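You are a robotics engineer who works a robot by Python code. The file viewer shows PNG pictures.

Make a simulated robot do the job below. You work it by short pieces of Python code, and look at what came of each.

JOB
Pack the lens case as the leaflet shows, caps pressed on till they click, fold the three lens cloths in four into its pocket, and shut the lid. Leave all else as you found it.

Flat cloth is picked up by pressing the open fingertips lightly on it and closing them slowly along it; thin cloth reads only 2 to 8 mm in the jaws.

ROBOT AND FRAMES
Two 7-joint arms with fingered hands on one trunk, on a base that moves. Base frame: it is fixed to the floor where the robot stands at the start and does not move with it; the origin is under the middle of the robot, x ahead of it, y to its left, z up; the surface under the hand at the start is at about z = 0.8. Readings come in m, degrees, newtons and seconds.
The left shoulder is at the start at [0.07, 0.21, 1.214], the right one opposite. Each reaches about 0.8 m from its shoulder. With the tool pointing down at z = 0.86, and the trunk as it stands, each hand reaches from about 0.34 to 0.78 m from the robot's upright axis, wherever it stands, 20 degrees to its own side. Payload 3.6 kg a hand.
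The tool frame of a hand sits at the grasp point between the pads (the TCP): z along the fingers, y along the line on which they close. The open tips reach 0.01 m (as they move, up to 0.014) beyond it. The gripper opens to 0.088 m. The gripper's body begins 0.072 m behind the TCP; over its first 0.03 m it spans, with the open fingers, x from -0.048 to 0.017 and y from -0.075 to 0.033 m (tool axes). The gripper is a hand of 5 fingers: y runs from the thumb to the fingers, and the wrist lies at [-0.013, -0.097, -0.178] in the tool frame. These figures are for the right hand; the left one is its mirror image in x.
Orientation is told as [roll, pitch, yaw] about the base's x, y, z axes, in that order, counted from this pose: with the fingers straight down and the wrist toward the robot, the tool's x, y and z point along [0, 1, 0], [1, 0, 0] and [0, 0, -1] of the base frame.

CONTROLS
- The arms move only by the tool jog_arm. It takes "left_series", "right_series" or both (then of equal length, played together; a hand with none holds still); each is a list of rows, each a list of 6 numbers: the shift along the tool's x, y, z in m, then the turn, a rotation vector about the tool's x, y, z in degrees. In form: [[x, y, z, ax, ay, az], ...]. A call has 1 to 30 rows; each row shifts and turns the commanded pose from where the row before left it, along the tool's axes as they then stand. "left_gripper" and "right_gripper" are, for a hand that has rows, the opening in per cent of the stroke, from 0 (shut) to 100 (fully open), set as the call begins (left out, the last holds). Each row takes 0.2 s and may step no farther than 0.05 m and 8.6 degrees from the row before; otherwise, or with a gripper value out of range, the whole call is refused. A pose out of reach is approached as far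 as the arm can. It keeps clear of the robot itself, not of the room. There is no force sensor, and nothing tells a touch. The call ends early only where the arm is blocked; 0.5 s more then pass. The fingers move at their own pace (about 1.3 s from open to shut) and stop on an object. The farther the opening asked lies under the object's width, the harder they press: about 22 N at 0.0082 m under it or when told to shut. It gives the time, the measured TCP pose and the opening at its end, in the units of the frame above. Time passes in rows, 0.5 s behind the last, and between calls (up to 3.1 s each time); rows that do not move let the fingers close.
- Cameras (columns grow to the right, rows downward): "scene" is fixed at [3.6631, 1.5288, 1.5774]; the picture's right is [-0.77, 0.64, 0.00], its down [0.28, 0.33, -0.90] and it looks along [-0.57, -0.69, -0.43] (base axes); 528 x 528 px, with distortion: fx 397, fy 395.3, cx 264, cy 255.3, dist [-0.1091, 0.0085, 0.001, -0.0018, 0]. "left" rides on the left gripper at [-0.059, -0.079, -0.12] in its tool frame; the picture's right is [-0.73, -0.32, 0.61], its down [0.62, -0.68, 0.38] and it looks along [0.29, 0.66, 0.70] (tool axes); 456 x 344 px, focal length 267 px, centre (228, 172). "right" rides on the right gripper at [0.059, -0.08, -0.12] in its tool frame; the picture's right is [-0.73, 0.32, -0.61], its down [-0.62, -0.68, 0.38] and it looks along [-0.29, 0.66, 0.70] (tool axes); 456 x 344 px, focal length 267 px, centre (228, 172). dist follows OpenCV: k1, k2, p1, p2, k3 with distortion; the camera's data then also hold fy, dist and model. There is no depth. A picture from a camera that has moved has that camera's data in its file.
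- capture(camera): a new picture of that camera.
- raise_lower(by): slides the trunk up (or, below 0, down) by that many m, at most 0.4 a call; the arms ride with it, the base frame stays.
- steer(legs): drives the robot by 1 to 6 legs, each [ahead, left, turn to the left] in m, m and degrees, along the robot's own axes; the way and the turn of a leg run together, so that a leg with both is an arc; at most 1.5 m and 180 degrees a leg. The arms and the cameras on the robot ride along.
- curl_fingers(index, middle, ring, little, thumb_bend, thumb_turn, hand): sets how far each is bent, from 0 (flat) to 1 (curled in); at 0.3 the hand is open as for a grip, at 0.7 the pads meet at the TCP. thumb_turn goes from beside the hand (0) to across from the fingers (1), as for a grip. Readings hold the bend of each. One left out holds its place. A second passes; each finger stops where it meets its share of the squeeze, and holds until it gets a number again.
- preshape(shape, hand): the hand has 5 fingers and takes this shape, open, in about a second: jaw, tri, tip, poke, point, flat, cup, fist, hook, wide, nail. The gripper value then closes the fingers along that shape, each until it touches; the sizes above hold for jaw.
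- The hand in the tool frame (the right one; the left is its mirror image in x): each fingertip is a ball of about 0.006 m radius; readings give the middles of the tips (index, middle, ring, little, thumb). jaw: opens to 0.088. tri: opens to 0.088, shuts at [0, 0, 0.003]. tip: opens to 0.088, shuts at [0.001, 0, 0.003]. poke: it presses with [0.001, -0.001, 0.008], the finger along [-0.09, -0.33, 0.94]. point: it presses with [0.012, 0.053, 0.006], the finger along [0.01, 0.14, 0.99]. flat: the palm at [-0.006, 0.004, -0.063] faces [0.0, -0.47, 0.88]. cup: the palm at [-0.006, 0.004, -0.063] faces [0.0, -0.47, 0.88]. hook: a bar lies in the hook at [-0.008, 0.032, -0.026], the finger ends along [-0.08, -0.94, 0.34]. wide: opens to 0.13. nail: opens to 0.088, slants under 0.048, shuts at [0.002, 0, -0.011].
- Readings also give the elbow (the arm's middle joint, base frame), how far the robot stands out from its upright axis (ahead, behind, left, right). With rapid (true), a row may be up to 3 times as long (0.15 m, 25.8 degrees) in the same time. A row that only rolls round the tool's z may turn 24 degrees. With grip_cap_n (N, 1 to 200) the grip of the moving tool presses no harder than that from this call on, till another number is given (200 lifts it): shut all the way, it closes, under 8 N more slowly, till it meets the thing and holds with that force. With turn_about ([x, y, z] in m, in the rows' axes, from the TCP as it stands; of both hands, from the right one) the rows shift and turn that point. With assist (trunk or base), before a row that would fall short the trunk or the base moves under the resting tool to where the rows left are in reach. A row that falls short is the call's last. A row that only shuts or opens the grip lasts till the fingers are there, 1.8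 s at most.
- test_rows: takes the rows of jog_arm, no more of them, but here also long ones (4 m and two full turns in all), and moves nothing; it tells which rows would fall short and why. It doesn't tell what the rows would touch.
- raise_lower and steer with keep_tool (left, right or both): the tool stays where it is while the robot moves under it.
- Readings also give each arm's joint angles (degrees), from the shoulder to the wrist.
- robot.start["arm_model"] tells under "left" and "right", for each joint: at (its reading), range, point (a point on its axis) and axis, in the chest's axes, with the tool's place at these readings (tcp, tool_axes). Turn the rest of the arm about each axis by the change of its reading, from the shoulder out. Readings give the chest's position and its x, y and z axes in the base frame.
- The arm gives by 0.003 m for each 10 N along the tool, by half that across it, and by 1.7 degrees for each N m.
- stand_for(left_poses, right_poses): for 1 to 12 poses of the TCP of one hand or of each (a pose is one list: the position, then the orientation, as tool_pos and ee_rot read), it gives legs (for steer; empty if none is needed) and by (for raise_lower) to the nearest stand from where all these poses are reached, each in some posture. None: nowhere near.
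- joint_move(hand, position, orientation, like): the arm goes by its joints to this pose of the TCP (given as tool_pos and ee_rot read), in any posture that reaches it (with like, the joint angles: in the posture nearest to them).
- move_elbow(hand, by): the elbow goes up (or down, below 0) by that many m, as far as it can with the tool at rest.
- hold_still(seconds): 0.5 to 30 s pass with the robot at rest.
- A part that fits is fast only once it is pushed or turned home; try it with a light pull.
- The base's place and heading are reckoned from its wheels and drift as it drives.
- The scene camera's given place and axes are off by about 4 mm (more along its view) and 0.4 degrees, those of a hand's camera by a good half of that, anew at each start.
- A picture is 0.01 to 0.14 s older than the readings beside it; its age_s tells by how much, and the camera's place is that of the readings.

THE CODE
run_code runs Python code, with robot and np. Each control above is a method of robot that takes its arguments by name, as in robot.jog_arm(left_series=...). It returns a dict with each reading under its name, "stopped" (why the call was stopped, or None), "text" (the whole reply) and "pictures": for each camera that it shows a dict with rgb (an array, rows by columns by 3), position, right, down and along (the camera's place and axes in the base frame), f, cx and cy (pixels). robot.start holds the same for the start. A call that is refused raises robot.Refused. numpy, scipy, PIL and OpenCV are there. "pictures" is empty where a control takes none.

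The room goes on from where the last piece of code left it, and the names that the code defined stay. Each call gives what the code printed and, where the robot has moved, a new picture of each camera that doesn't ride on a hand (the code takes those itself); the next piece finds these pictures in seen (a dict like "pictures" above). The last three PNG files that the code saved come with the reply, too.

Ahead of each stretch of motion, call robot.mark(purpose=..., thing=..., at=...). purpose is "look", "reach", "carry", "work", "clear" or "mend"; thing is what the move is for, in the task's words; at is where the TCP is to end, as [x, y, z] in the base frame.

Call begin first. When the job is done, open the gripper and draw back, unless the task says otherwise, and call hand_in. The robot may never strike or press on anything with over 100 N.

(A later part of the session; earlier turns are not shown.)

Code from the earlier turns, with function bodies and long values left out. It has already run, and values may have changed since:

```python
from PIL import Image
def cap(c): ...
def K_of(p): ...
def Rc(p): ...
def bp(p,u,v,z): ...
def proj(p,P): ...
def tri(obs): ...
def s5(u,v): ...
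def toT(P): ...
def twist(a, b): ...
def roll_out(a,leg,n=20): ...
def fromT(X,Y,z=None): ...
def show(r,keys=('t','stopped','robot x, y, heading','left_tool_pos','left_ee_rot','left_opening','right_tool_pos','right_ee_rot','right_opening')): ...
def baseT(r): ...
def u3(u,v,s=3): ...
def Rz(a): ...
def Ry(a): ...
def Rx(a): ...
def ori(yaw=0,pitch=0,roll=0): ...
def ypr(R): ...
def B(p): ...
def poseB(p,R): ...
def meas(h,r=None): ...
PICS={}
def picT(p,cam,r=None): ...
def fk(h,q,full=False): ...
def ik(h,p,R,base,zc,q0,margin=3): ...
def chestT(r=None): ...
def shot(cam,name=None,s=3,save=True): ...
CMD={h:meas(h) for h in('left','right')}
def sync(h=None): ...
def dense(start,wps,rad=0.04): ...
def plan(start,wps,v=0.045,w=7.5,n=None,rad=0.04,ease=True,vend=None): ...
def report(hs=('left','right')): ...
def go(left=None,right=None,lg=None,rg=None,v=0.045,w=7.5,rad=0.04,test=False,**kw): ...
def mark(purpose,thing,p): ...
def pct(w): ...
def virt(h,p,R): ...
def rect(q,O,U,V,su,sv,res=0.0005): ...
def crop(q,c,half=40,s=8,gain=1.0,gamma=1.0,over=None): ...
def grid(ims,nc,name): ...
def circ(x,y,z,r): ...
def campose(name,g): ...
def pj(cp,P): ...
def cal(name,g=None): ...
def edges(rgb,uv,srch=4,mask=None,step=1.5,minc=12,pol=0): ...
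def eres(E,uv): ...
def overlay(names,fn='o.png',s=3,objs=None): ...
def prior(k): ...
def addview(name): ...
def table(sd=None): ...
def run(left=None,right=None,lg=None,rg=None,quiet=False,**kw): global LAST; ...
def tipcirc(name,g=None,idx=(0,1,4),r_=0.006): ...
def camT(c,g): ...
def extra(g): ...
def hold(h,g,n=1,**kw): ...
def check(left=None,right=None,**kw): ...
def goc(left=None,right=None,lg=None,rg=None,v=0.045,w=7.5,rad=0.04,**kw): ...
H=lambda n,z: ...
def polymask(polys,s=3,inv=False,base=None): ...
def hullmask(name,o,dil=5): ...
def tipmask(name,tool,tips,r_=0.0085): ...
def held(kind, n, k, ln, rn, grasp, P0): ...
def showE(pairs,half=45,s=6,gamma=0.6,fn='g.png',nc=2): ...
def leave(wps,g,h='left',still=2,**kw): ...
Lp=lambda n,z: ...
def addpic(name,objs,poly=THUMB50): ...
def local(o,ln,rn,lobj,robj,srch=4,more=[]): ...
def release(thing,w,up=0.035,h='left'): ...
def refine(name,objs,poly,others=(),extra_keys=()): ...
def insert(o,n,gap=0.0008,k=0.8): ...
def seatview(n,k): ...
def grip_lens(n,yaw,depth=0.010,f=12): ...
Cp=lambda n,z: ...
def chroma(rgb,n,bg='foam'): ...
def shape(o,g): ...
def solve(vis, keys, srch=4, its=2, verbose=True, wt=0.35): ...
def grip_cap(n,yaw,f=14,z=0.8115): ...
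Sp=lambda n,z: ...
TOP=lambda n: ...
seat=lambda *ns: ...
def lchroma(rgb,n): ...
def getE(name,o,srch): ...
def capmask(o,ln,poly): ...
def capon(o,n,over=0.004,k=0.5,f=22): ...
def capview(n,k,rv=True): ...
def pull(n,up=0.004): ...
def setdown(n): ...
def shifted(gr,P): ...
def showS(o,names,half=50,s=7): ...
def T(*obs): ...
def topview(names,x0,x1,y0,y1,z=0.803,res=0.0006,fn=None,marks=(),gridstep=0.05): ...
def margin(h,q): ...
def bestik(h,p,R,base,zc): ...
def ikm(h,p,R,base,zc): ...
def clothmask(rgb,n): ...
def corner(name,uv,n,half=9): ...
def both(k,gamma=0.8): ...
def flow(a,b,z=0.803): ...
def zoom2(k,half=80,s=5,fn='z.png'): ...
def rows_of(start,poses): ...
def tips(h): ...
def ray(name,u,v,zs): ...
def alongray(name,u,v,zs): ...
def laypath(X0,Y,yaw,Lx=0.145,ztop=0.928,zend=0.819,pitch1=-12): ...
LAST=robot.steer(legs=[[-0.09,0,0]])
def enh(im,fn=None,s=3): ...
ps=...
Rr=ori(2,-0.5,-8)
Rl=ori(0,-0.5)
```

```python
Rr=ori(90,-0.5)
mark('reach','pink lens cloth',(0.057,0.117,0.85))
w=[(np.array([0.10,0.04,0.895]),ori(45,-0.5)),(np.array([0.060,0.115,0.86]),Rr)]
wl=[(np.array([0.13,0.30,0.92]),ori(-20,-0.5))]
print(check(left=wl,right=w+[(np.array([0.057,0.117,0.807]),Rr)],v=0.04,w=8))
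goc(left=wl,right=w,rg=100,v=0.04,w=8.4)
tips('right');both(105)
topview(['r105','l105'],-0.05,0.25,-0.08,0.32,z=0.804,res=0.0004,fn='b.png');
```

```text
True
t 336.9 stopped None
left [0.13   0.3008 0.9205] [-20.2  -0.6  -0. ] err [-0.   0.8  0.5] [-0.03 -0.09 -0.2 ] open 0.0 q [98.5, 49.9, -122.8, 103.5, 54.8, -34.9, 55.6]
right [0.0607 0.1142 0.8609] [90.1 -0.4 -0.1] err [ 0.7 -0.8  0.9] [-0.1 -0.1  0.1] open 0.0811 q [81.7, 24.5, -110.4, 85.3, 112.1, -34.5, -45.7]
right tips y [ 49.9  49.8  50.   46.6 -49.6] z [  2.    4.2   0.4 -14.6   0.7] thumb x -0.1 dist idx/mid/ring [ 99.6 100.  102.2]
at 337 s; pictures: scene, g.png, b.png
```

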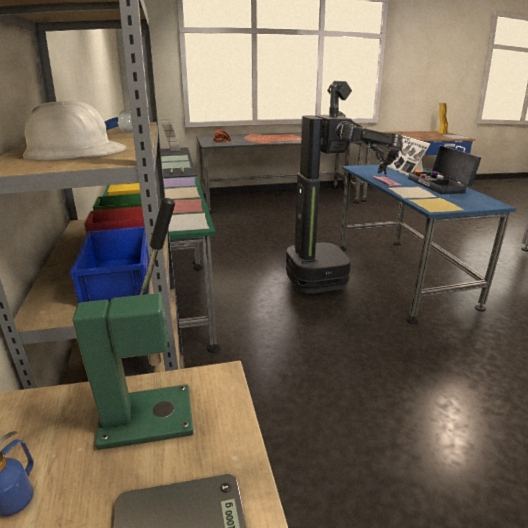

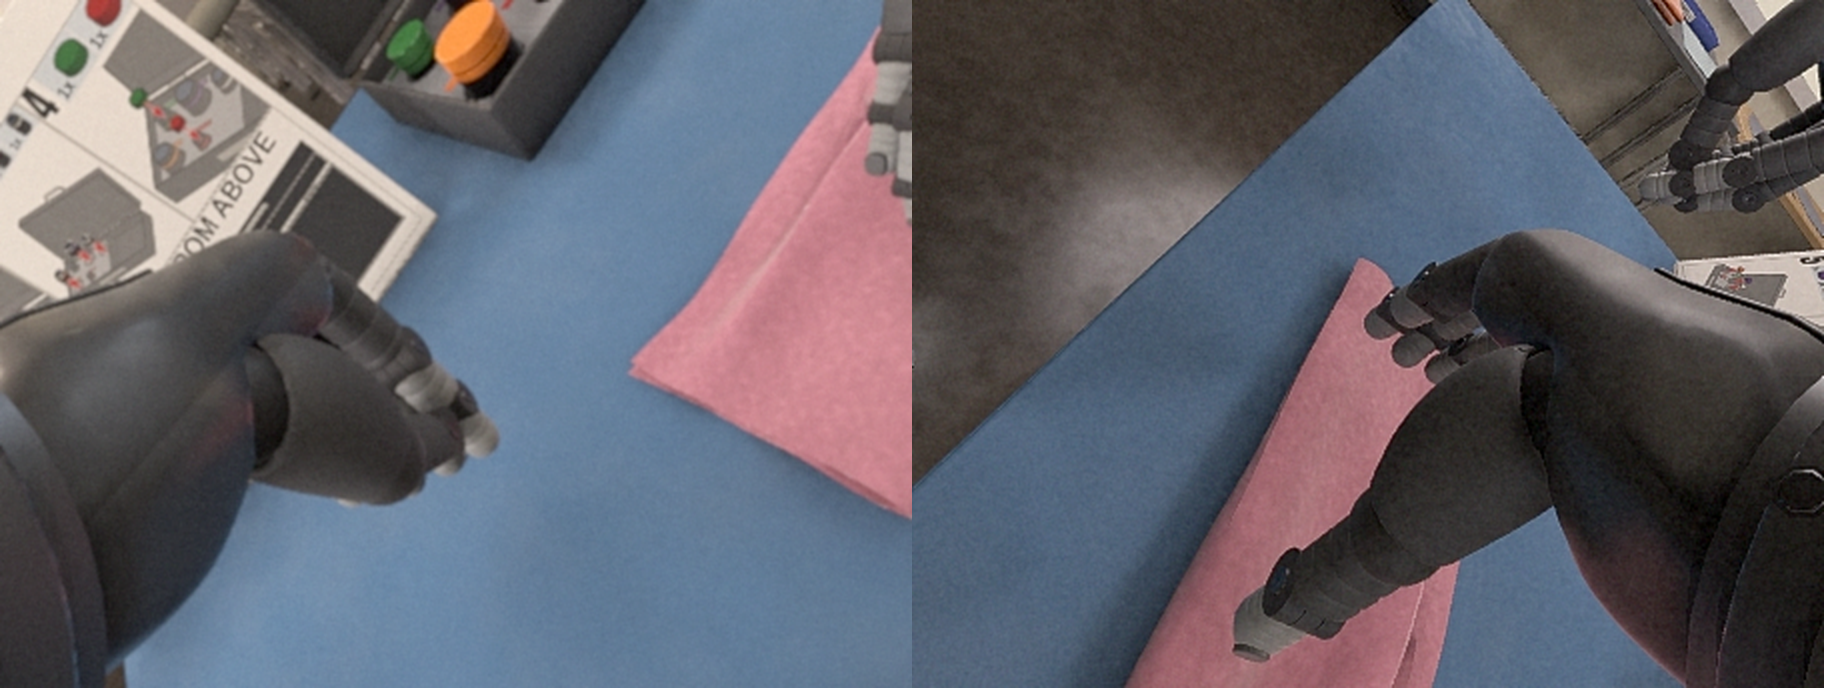

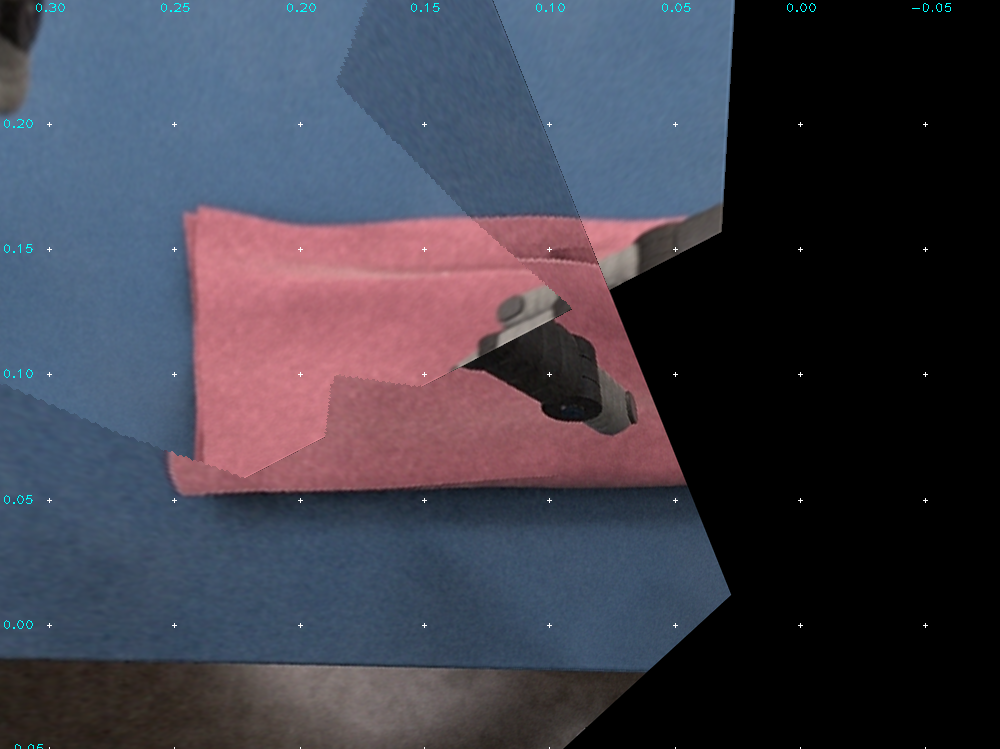

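```python
Rr=ori(90,-1.0);pr=np.array([0.061,0.1175,0.8072])
mark('reach','pink lens cloth',pr)
goc(right=[(pr+[0,0,0.02],Rr),(pr,Rr)],v=0.018,rad=0.005)
tips('right');shot('right','r106a',save=False)
mark('work','pink lens cloth',pr)
run(right=[(pr,Rr)]*9,rg=0,grip_cap_n=14)
tips('right');both(106)
grid([crop(PICS[n],(195,220),120,3,gamma=1.1,gain=1.15) for n in ('r106a','r106')],2,'c.png')
s=robot.capture(camera='scene')['pictures']['scene']['rgb']
Image.fromarray(s[160:200,365:420]).resize((1100,800),Image.BICUBIC).save('a.png')
```

```text
t 338.6 stopped None
right [0.0617 0.1164 0.8095] [90.1 -1.  -0.2] err [ 0.7 -1.1  2.3] [ 0.  -0.2  0.1] open 0.0855 q [74.7, 21.7, -109.9, 77.8, 113.6, -32.4, -52.8]
right tips y [ 49.9  49.9  50.   46.6 -49.6] z [  2.    2.9   0.4 -14.6   0.7] thumb x -0.1 dist idx/mid/ring [ 99.6 100.1 102.2]
t 341.1 stopped None
right [0.062  0.1162 0.8109] [90.  -0.8 -0.3] err [ 1.  -1.3  3.7] [-0.2 -0.3 -0. ] open 0.0357 q [75.0, 21.6, -110.1, 77.8, 113.4, -32.5, -52.4]
right tips y [ 20.8  22.2  16.9   7.5 -29.2] z [ 3.8  4.2 -0.5 -9.6  3.5] thumb x -0.7 dist idx/mid/ring [50.3 52.1 51.5]
at 343 s; pictures: scene, g.png, c.png, a.png
```

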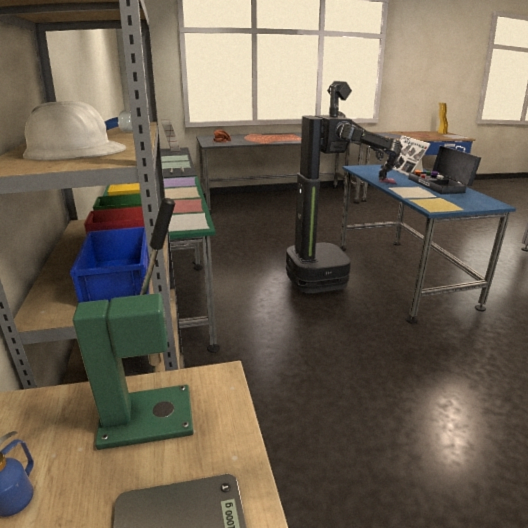

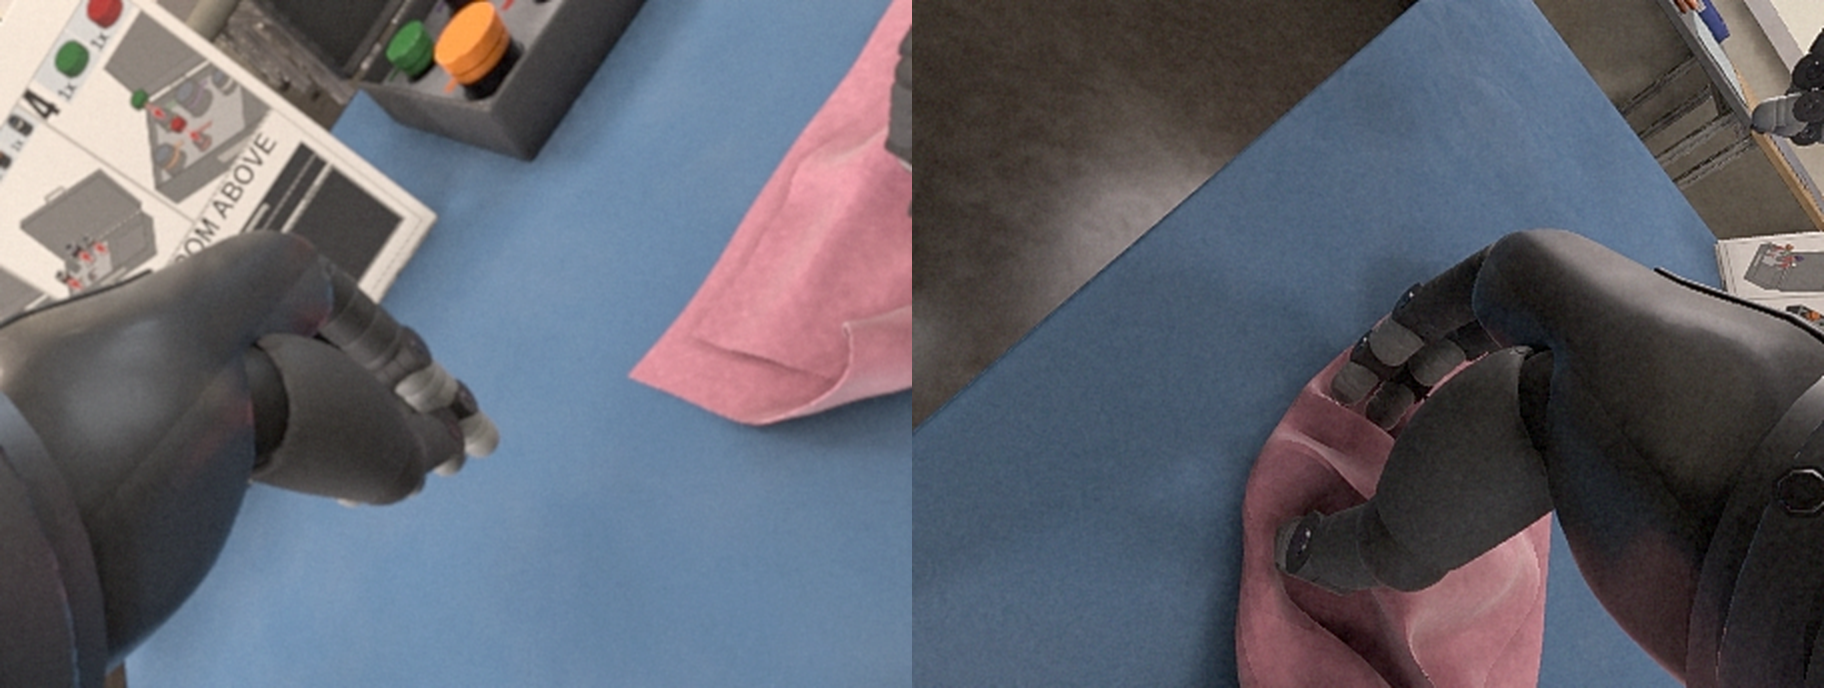

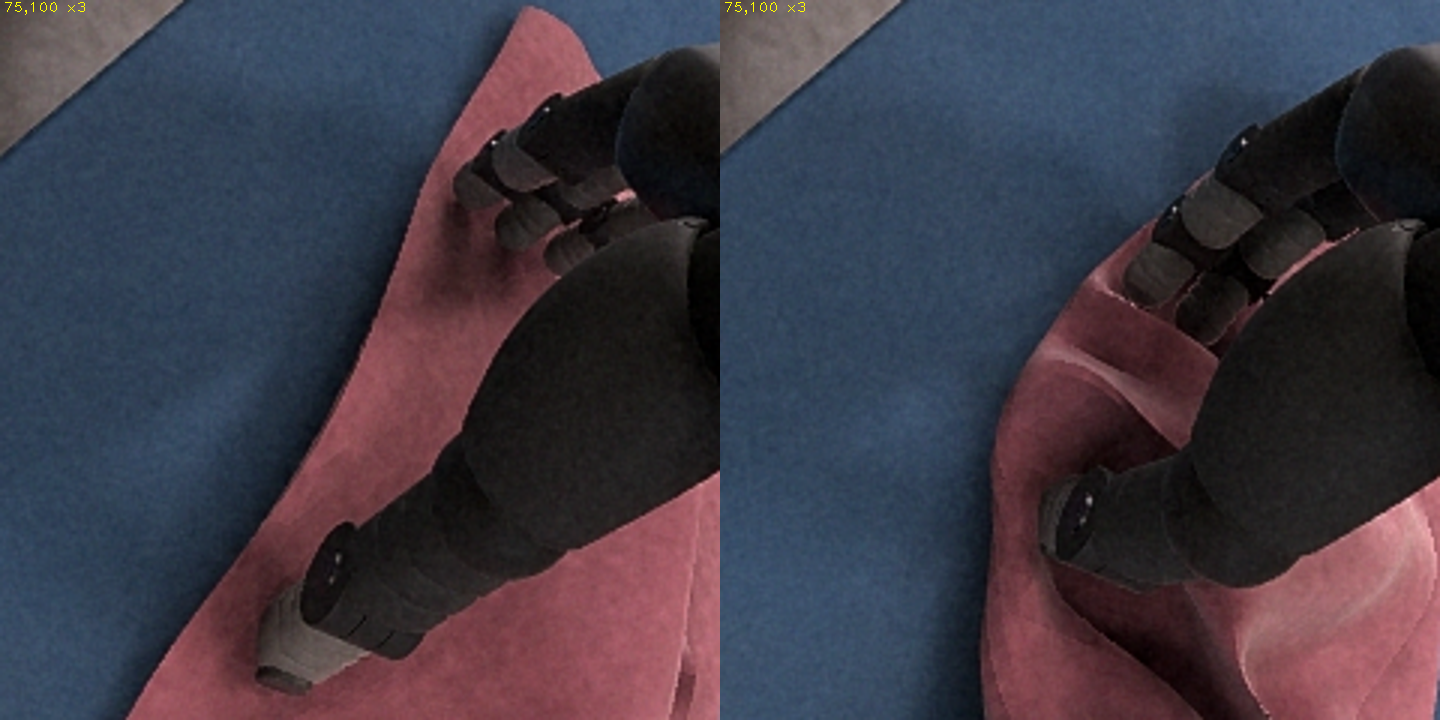

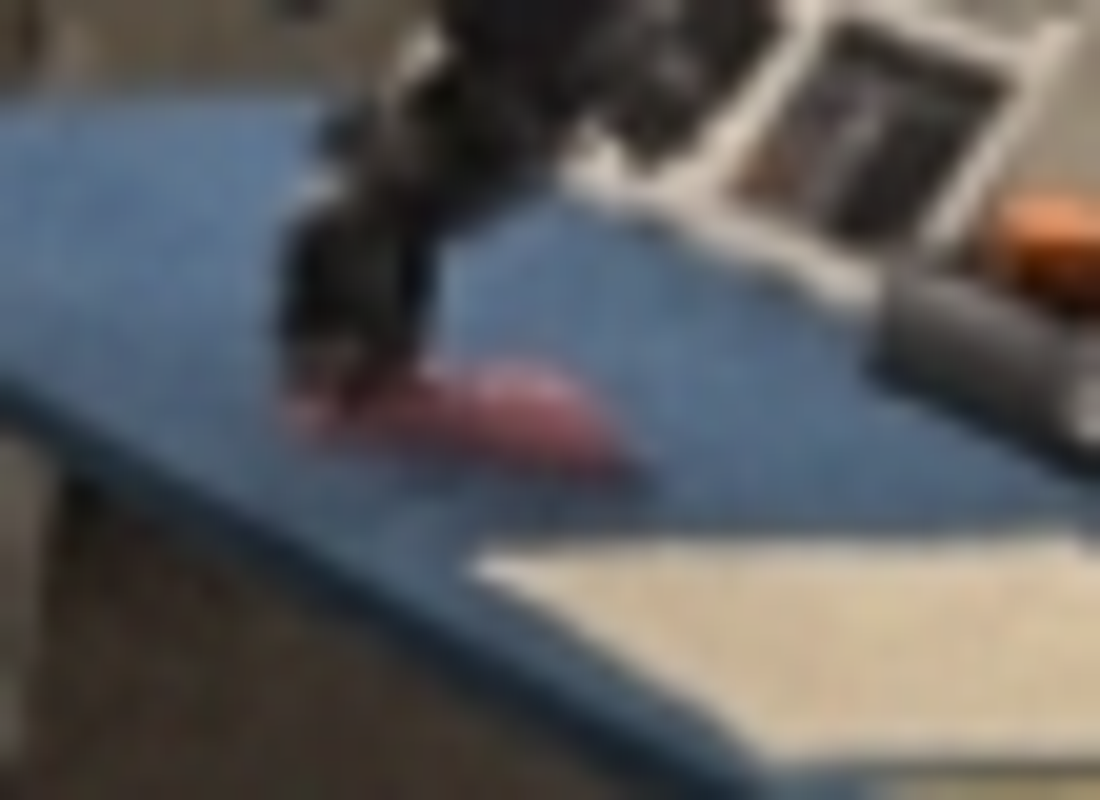

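```python
mark('mend','pink lens cloth',pr)
run(right=[(pr+[0,0,0.0008],Rr)]*4,rg=100,grip_cap_n=200)
tips('right');both(107)
s=robot.capture(camera='scene')['pictures']['scene']['rgb']
Image.fromarray(s[160:200,365:420]).resize((1100,800),Image.BICUBIC).save('a.png')
```

```text
t 345.1 stopped None
right [0.0615 0.1166 0.8093] [90.1 -0.9 -0.2] err [ 0.5 -0.9  1.3] [-0.1 -0.2  0.1] open 0.0872 q [74.8, 21.7, -110.0, 77.9, 113.4, -32.4, -52.5]
right tips y [ 48.5  49.5  50.2  48.3 -50.4] z [  1.8   3.    0.2 -16.8   1.1] thumb x -0.2 dist idx/mid/ring [ 99.  100.3 103.2]
at 345 s; pictures: scene, g.png, a.png
```

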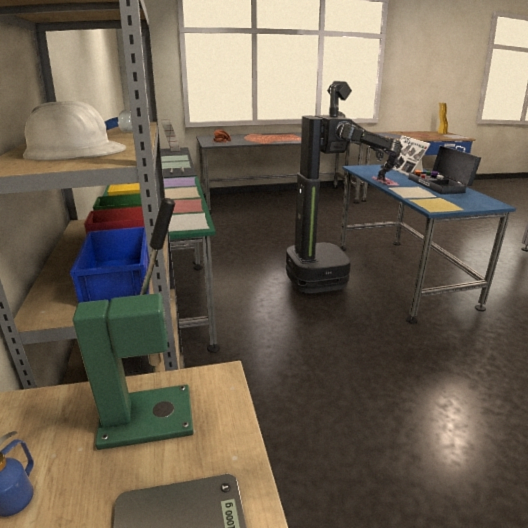

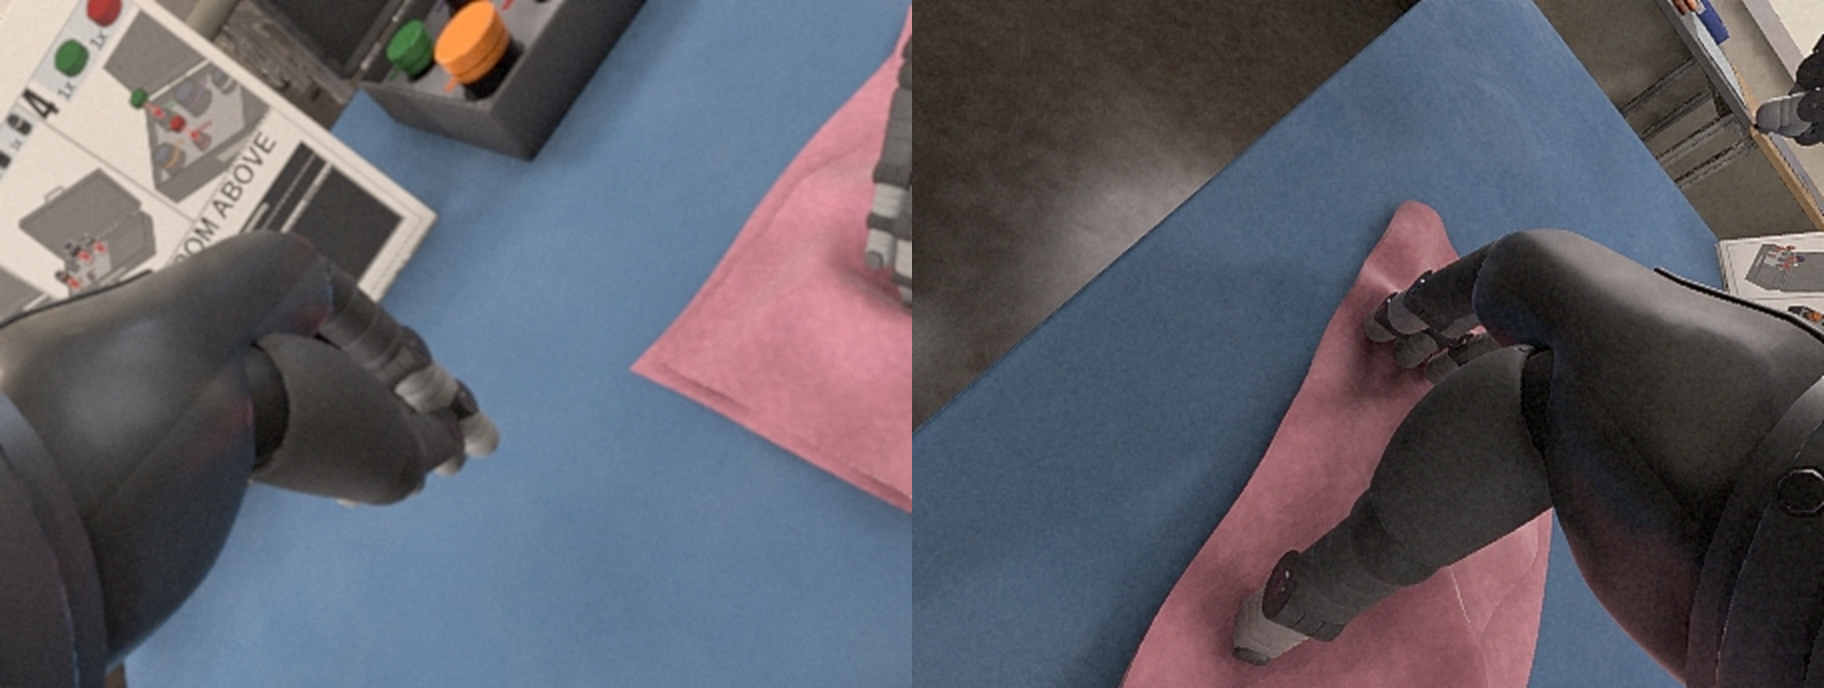

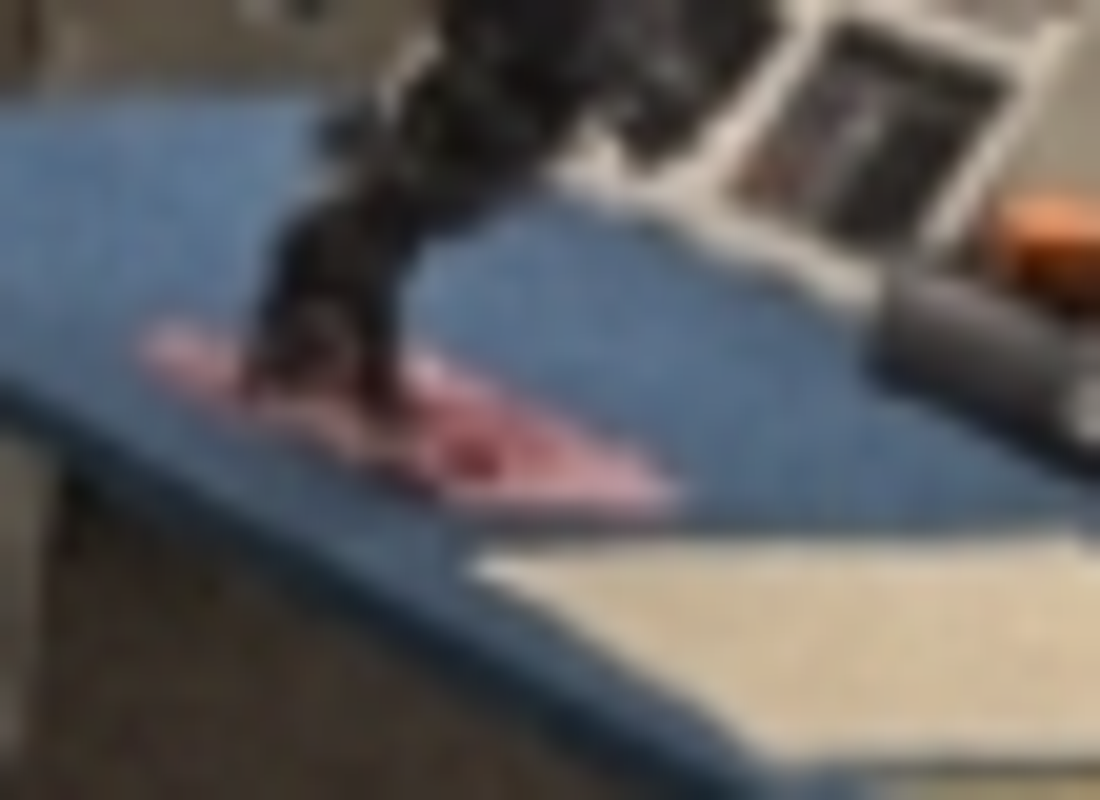

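```python
a=topview(['l107','r107'],0.02,0.2,-0.03,0.27,z=0.803,res=0.0003,gridstep=0.02)
b=topview(['r107','l107'],0.02,0.2,-0.03,0.27,z=0.803,res=0.0003,gridstep=0.02)
grid([a,b],1,'b.png')
grid([enh(PICS['l107']['rgb'][0:270,290:456],None,4),enh(PICS['r107']['rgb'][200:344,190:356],None,4)],2,'a.png')
```

```text
at 345 s; pictures: b.png, a.png
```

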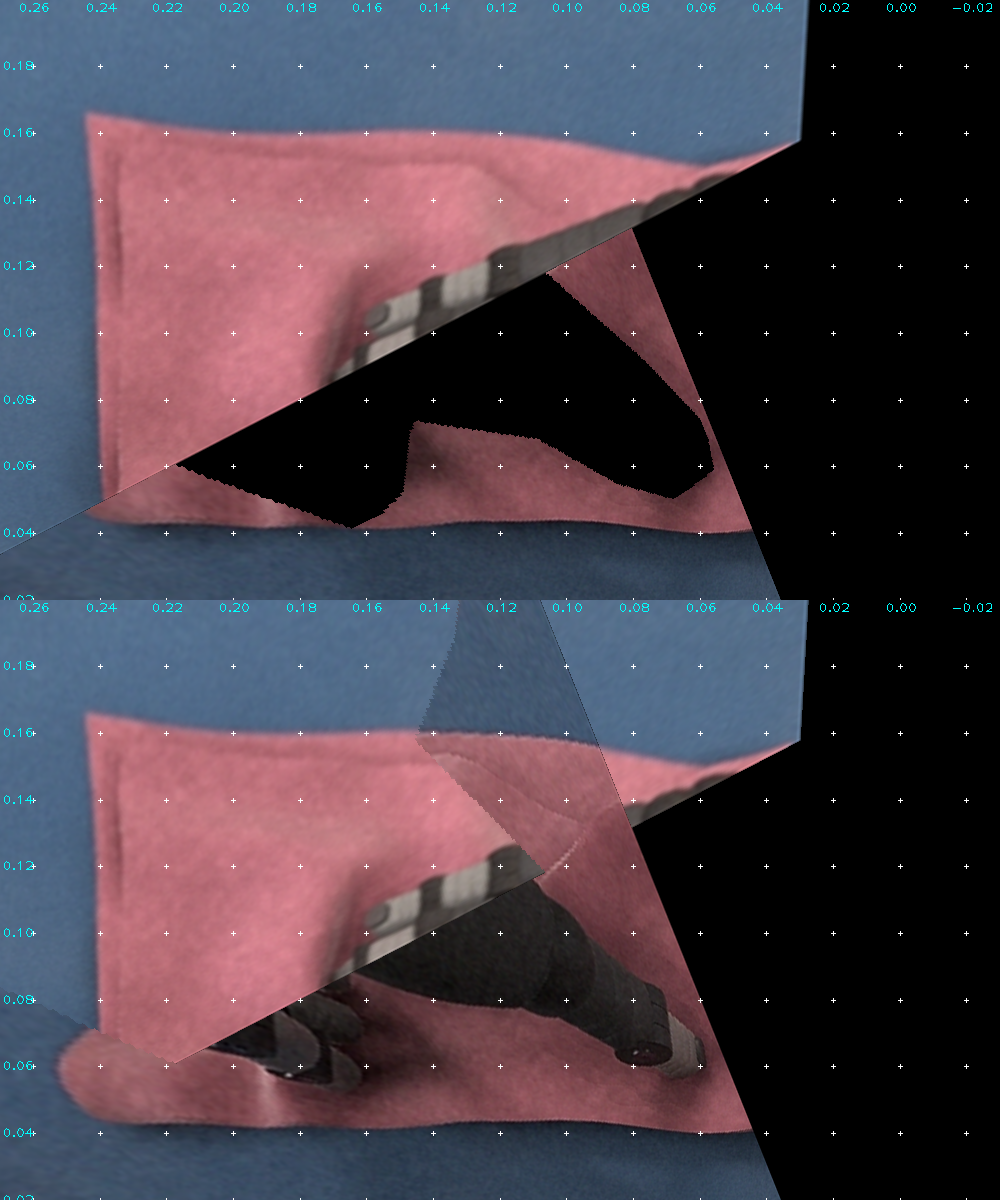

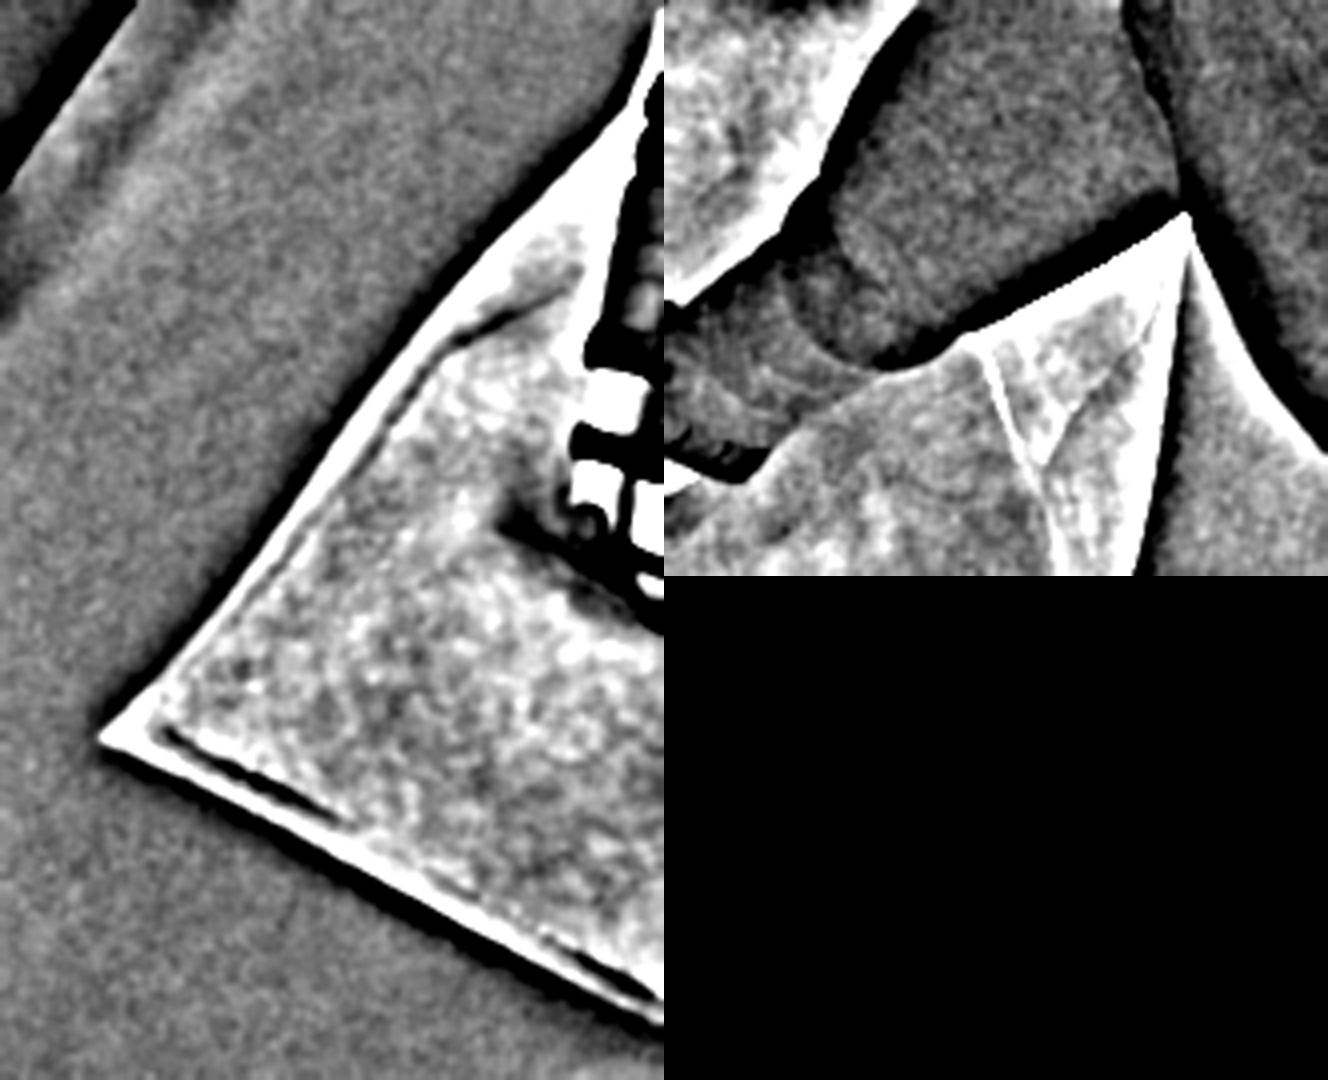

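```python
mark('reach','pink lens cloth',(0.15,0.10,0.87))
goc(right=[(pr+[0,0,0.03],Rr),(np.array([0.10,0.06,0.885]),ori(90,-0.5))],v=0.03,rad=0.015)
both(108)
topview(['r108','l108'],0.0,0.2,-0.05,0.27,z=0.803,res=0.0003,fn='b.png',gridstep=0.02);
enh(PICS['r108']['rgb'][80:344,100:400],'a.png',4);
```

```text
t 346.8 stopped None
right [0.1001 0.0591 0.886 ] [90.  -0.5 -0.1] err [ 0.1 -0.9  1. ] [ 0.  -0.1 -0. ] open 0.088 q [81.6, 30.1, -104.7, 79.8, 118.7, -44.0, -57.3]
at 347 s; pictures: scene, g.png, b.png, a.png
```

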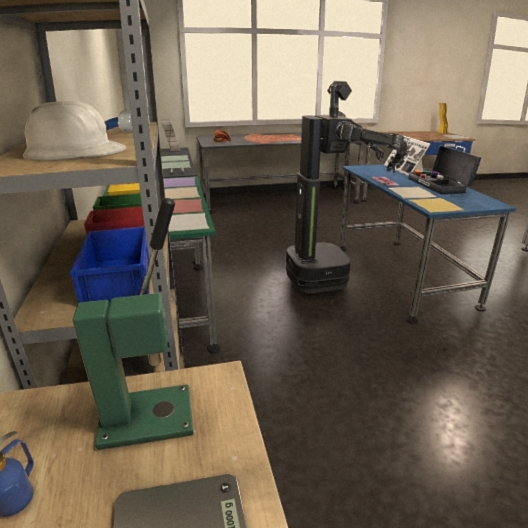

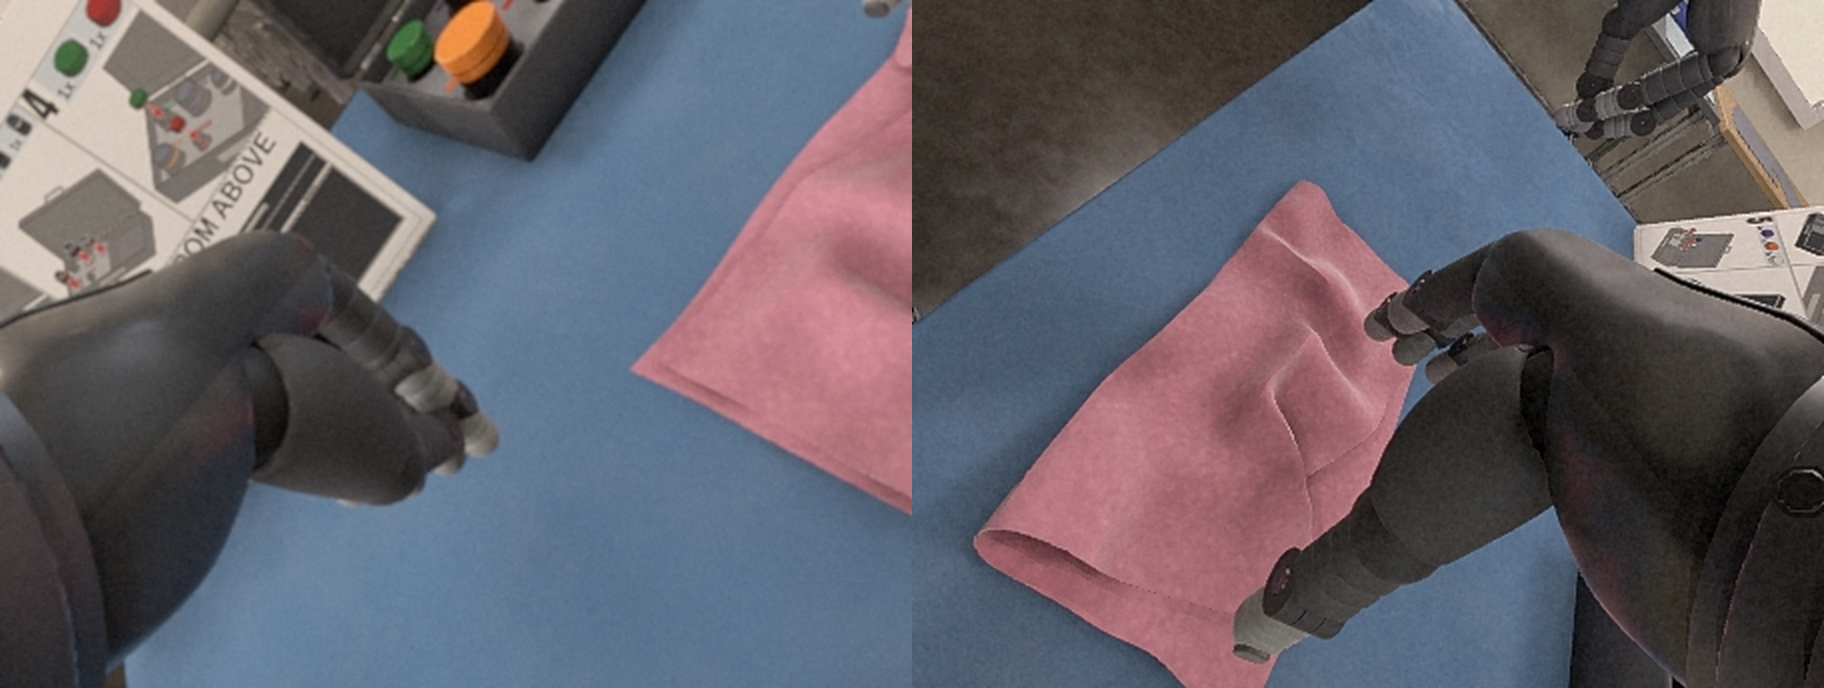

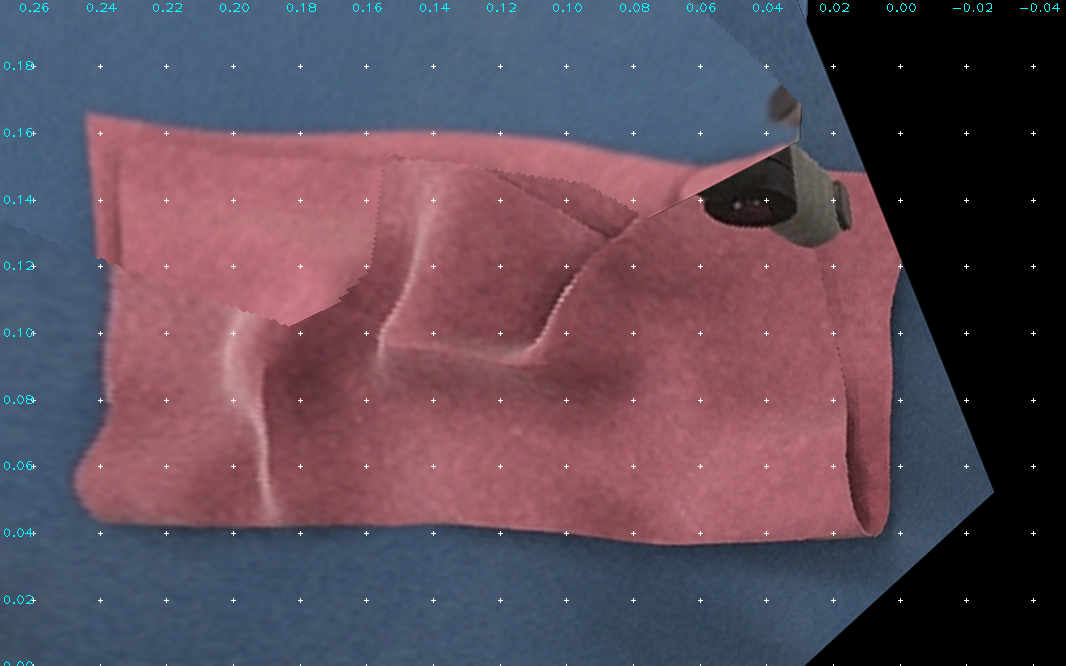

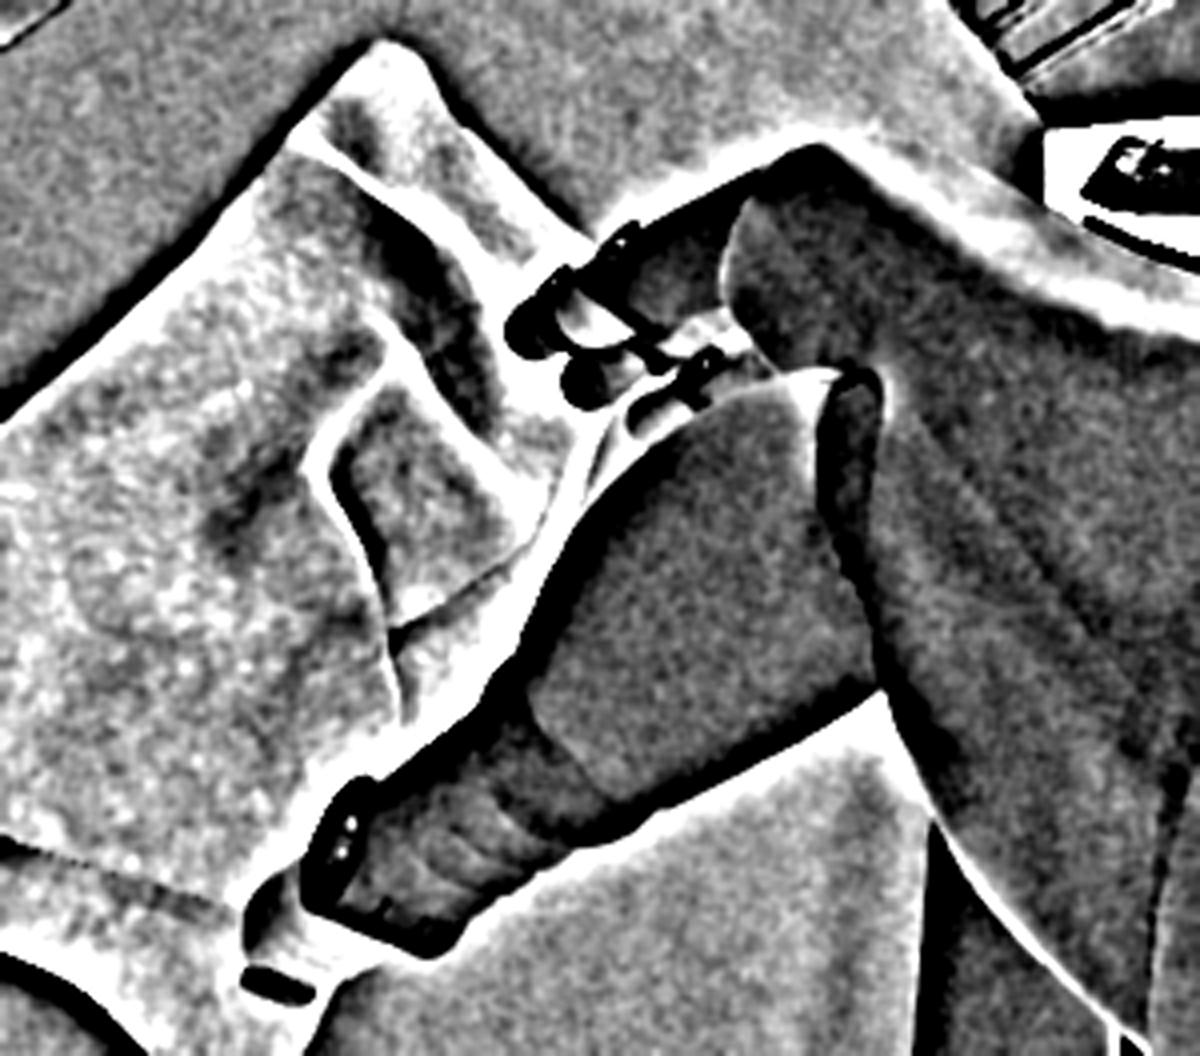

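```python
def tcp_for_tip(h,i,pt,R):
    t=np.array(LAST[h+'_fingertips'][i]);return np.array(pt)-R@t
Rt=ori(90,-7)
a=tcp_for_tip('right',4,(0.128,0.040,0.8065),Rt);b=tcp_for_tip('right',4,(0.121,0.017,0.8065),Rt);print(a,b)
mark('mend','pink lens cloth',b)
goc(right=[(a+[0,0,0.025],Rt),(a,Rt)],v=0.022,rad=0.008)
shot('right','r109a',save=False)
goc(right=[(b,Rt)],v=0.012)
goc(right=[(b+[0,0,0.02],Rt),(np.array([0.155,0.085,0.86]),ori(86,-0.5))],v=0.025,rad=0.01)
both(109)
topview(['r109','l109'],0.0,0.2,-0.05,0.27,z=0.803,res=0.0003,fn='b.png',gridstep=0.02);
enh(PICS['r109']['rgb'][60:344,60:360],'a.png',4);
```

```text
[0.1278 0.0899 0.8137] [0.1208 0.0669 0.8137]
t 348.3 stopped None
right [0.1283 0.089  0.815 ] [90.  -7.  -0.1] err [ 0.5 -0.9  1.3] [ 0.   -0.1  -0.01] open 0.088 q [68.2, 19.5, -96.8, 56.7, 126.8, -45.6, -77.0]
t 349.6 stopped None
right [0.1216 0.0664 0.8146] [90.  -6.8 -0.3] err [ 0.8 -0.5  0.9] [-0.2  -0.3  -0.04] open 0.0861 q [67.8, 23.8, -96.4, 60.9, 125.8, -45.5, -77.1]
t 351.0 stopped None
right [0.1556 0.0837 0.8607] [85.9 -0.5 -0.2] err [ 0.6 -1.3  0.7] [-0.01 -0.2  -0.1 ] open 0.0864 q [77.0, 17.9, -102.0, 57.2, 123.6, -47.1, -64.5]
at 351 s; pictures: scene, g.png, b.png, a.png
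```

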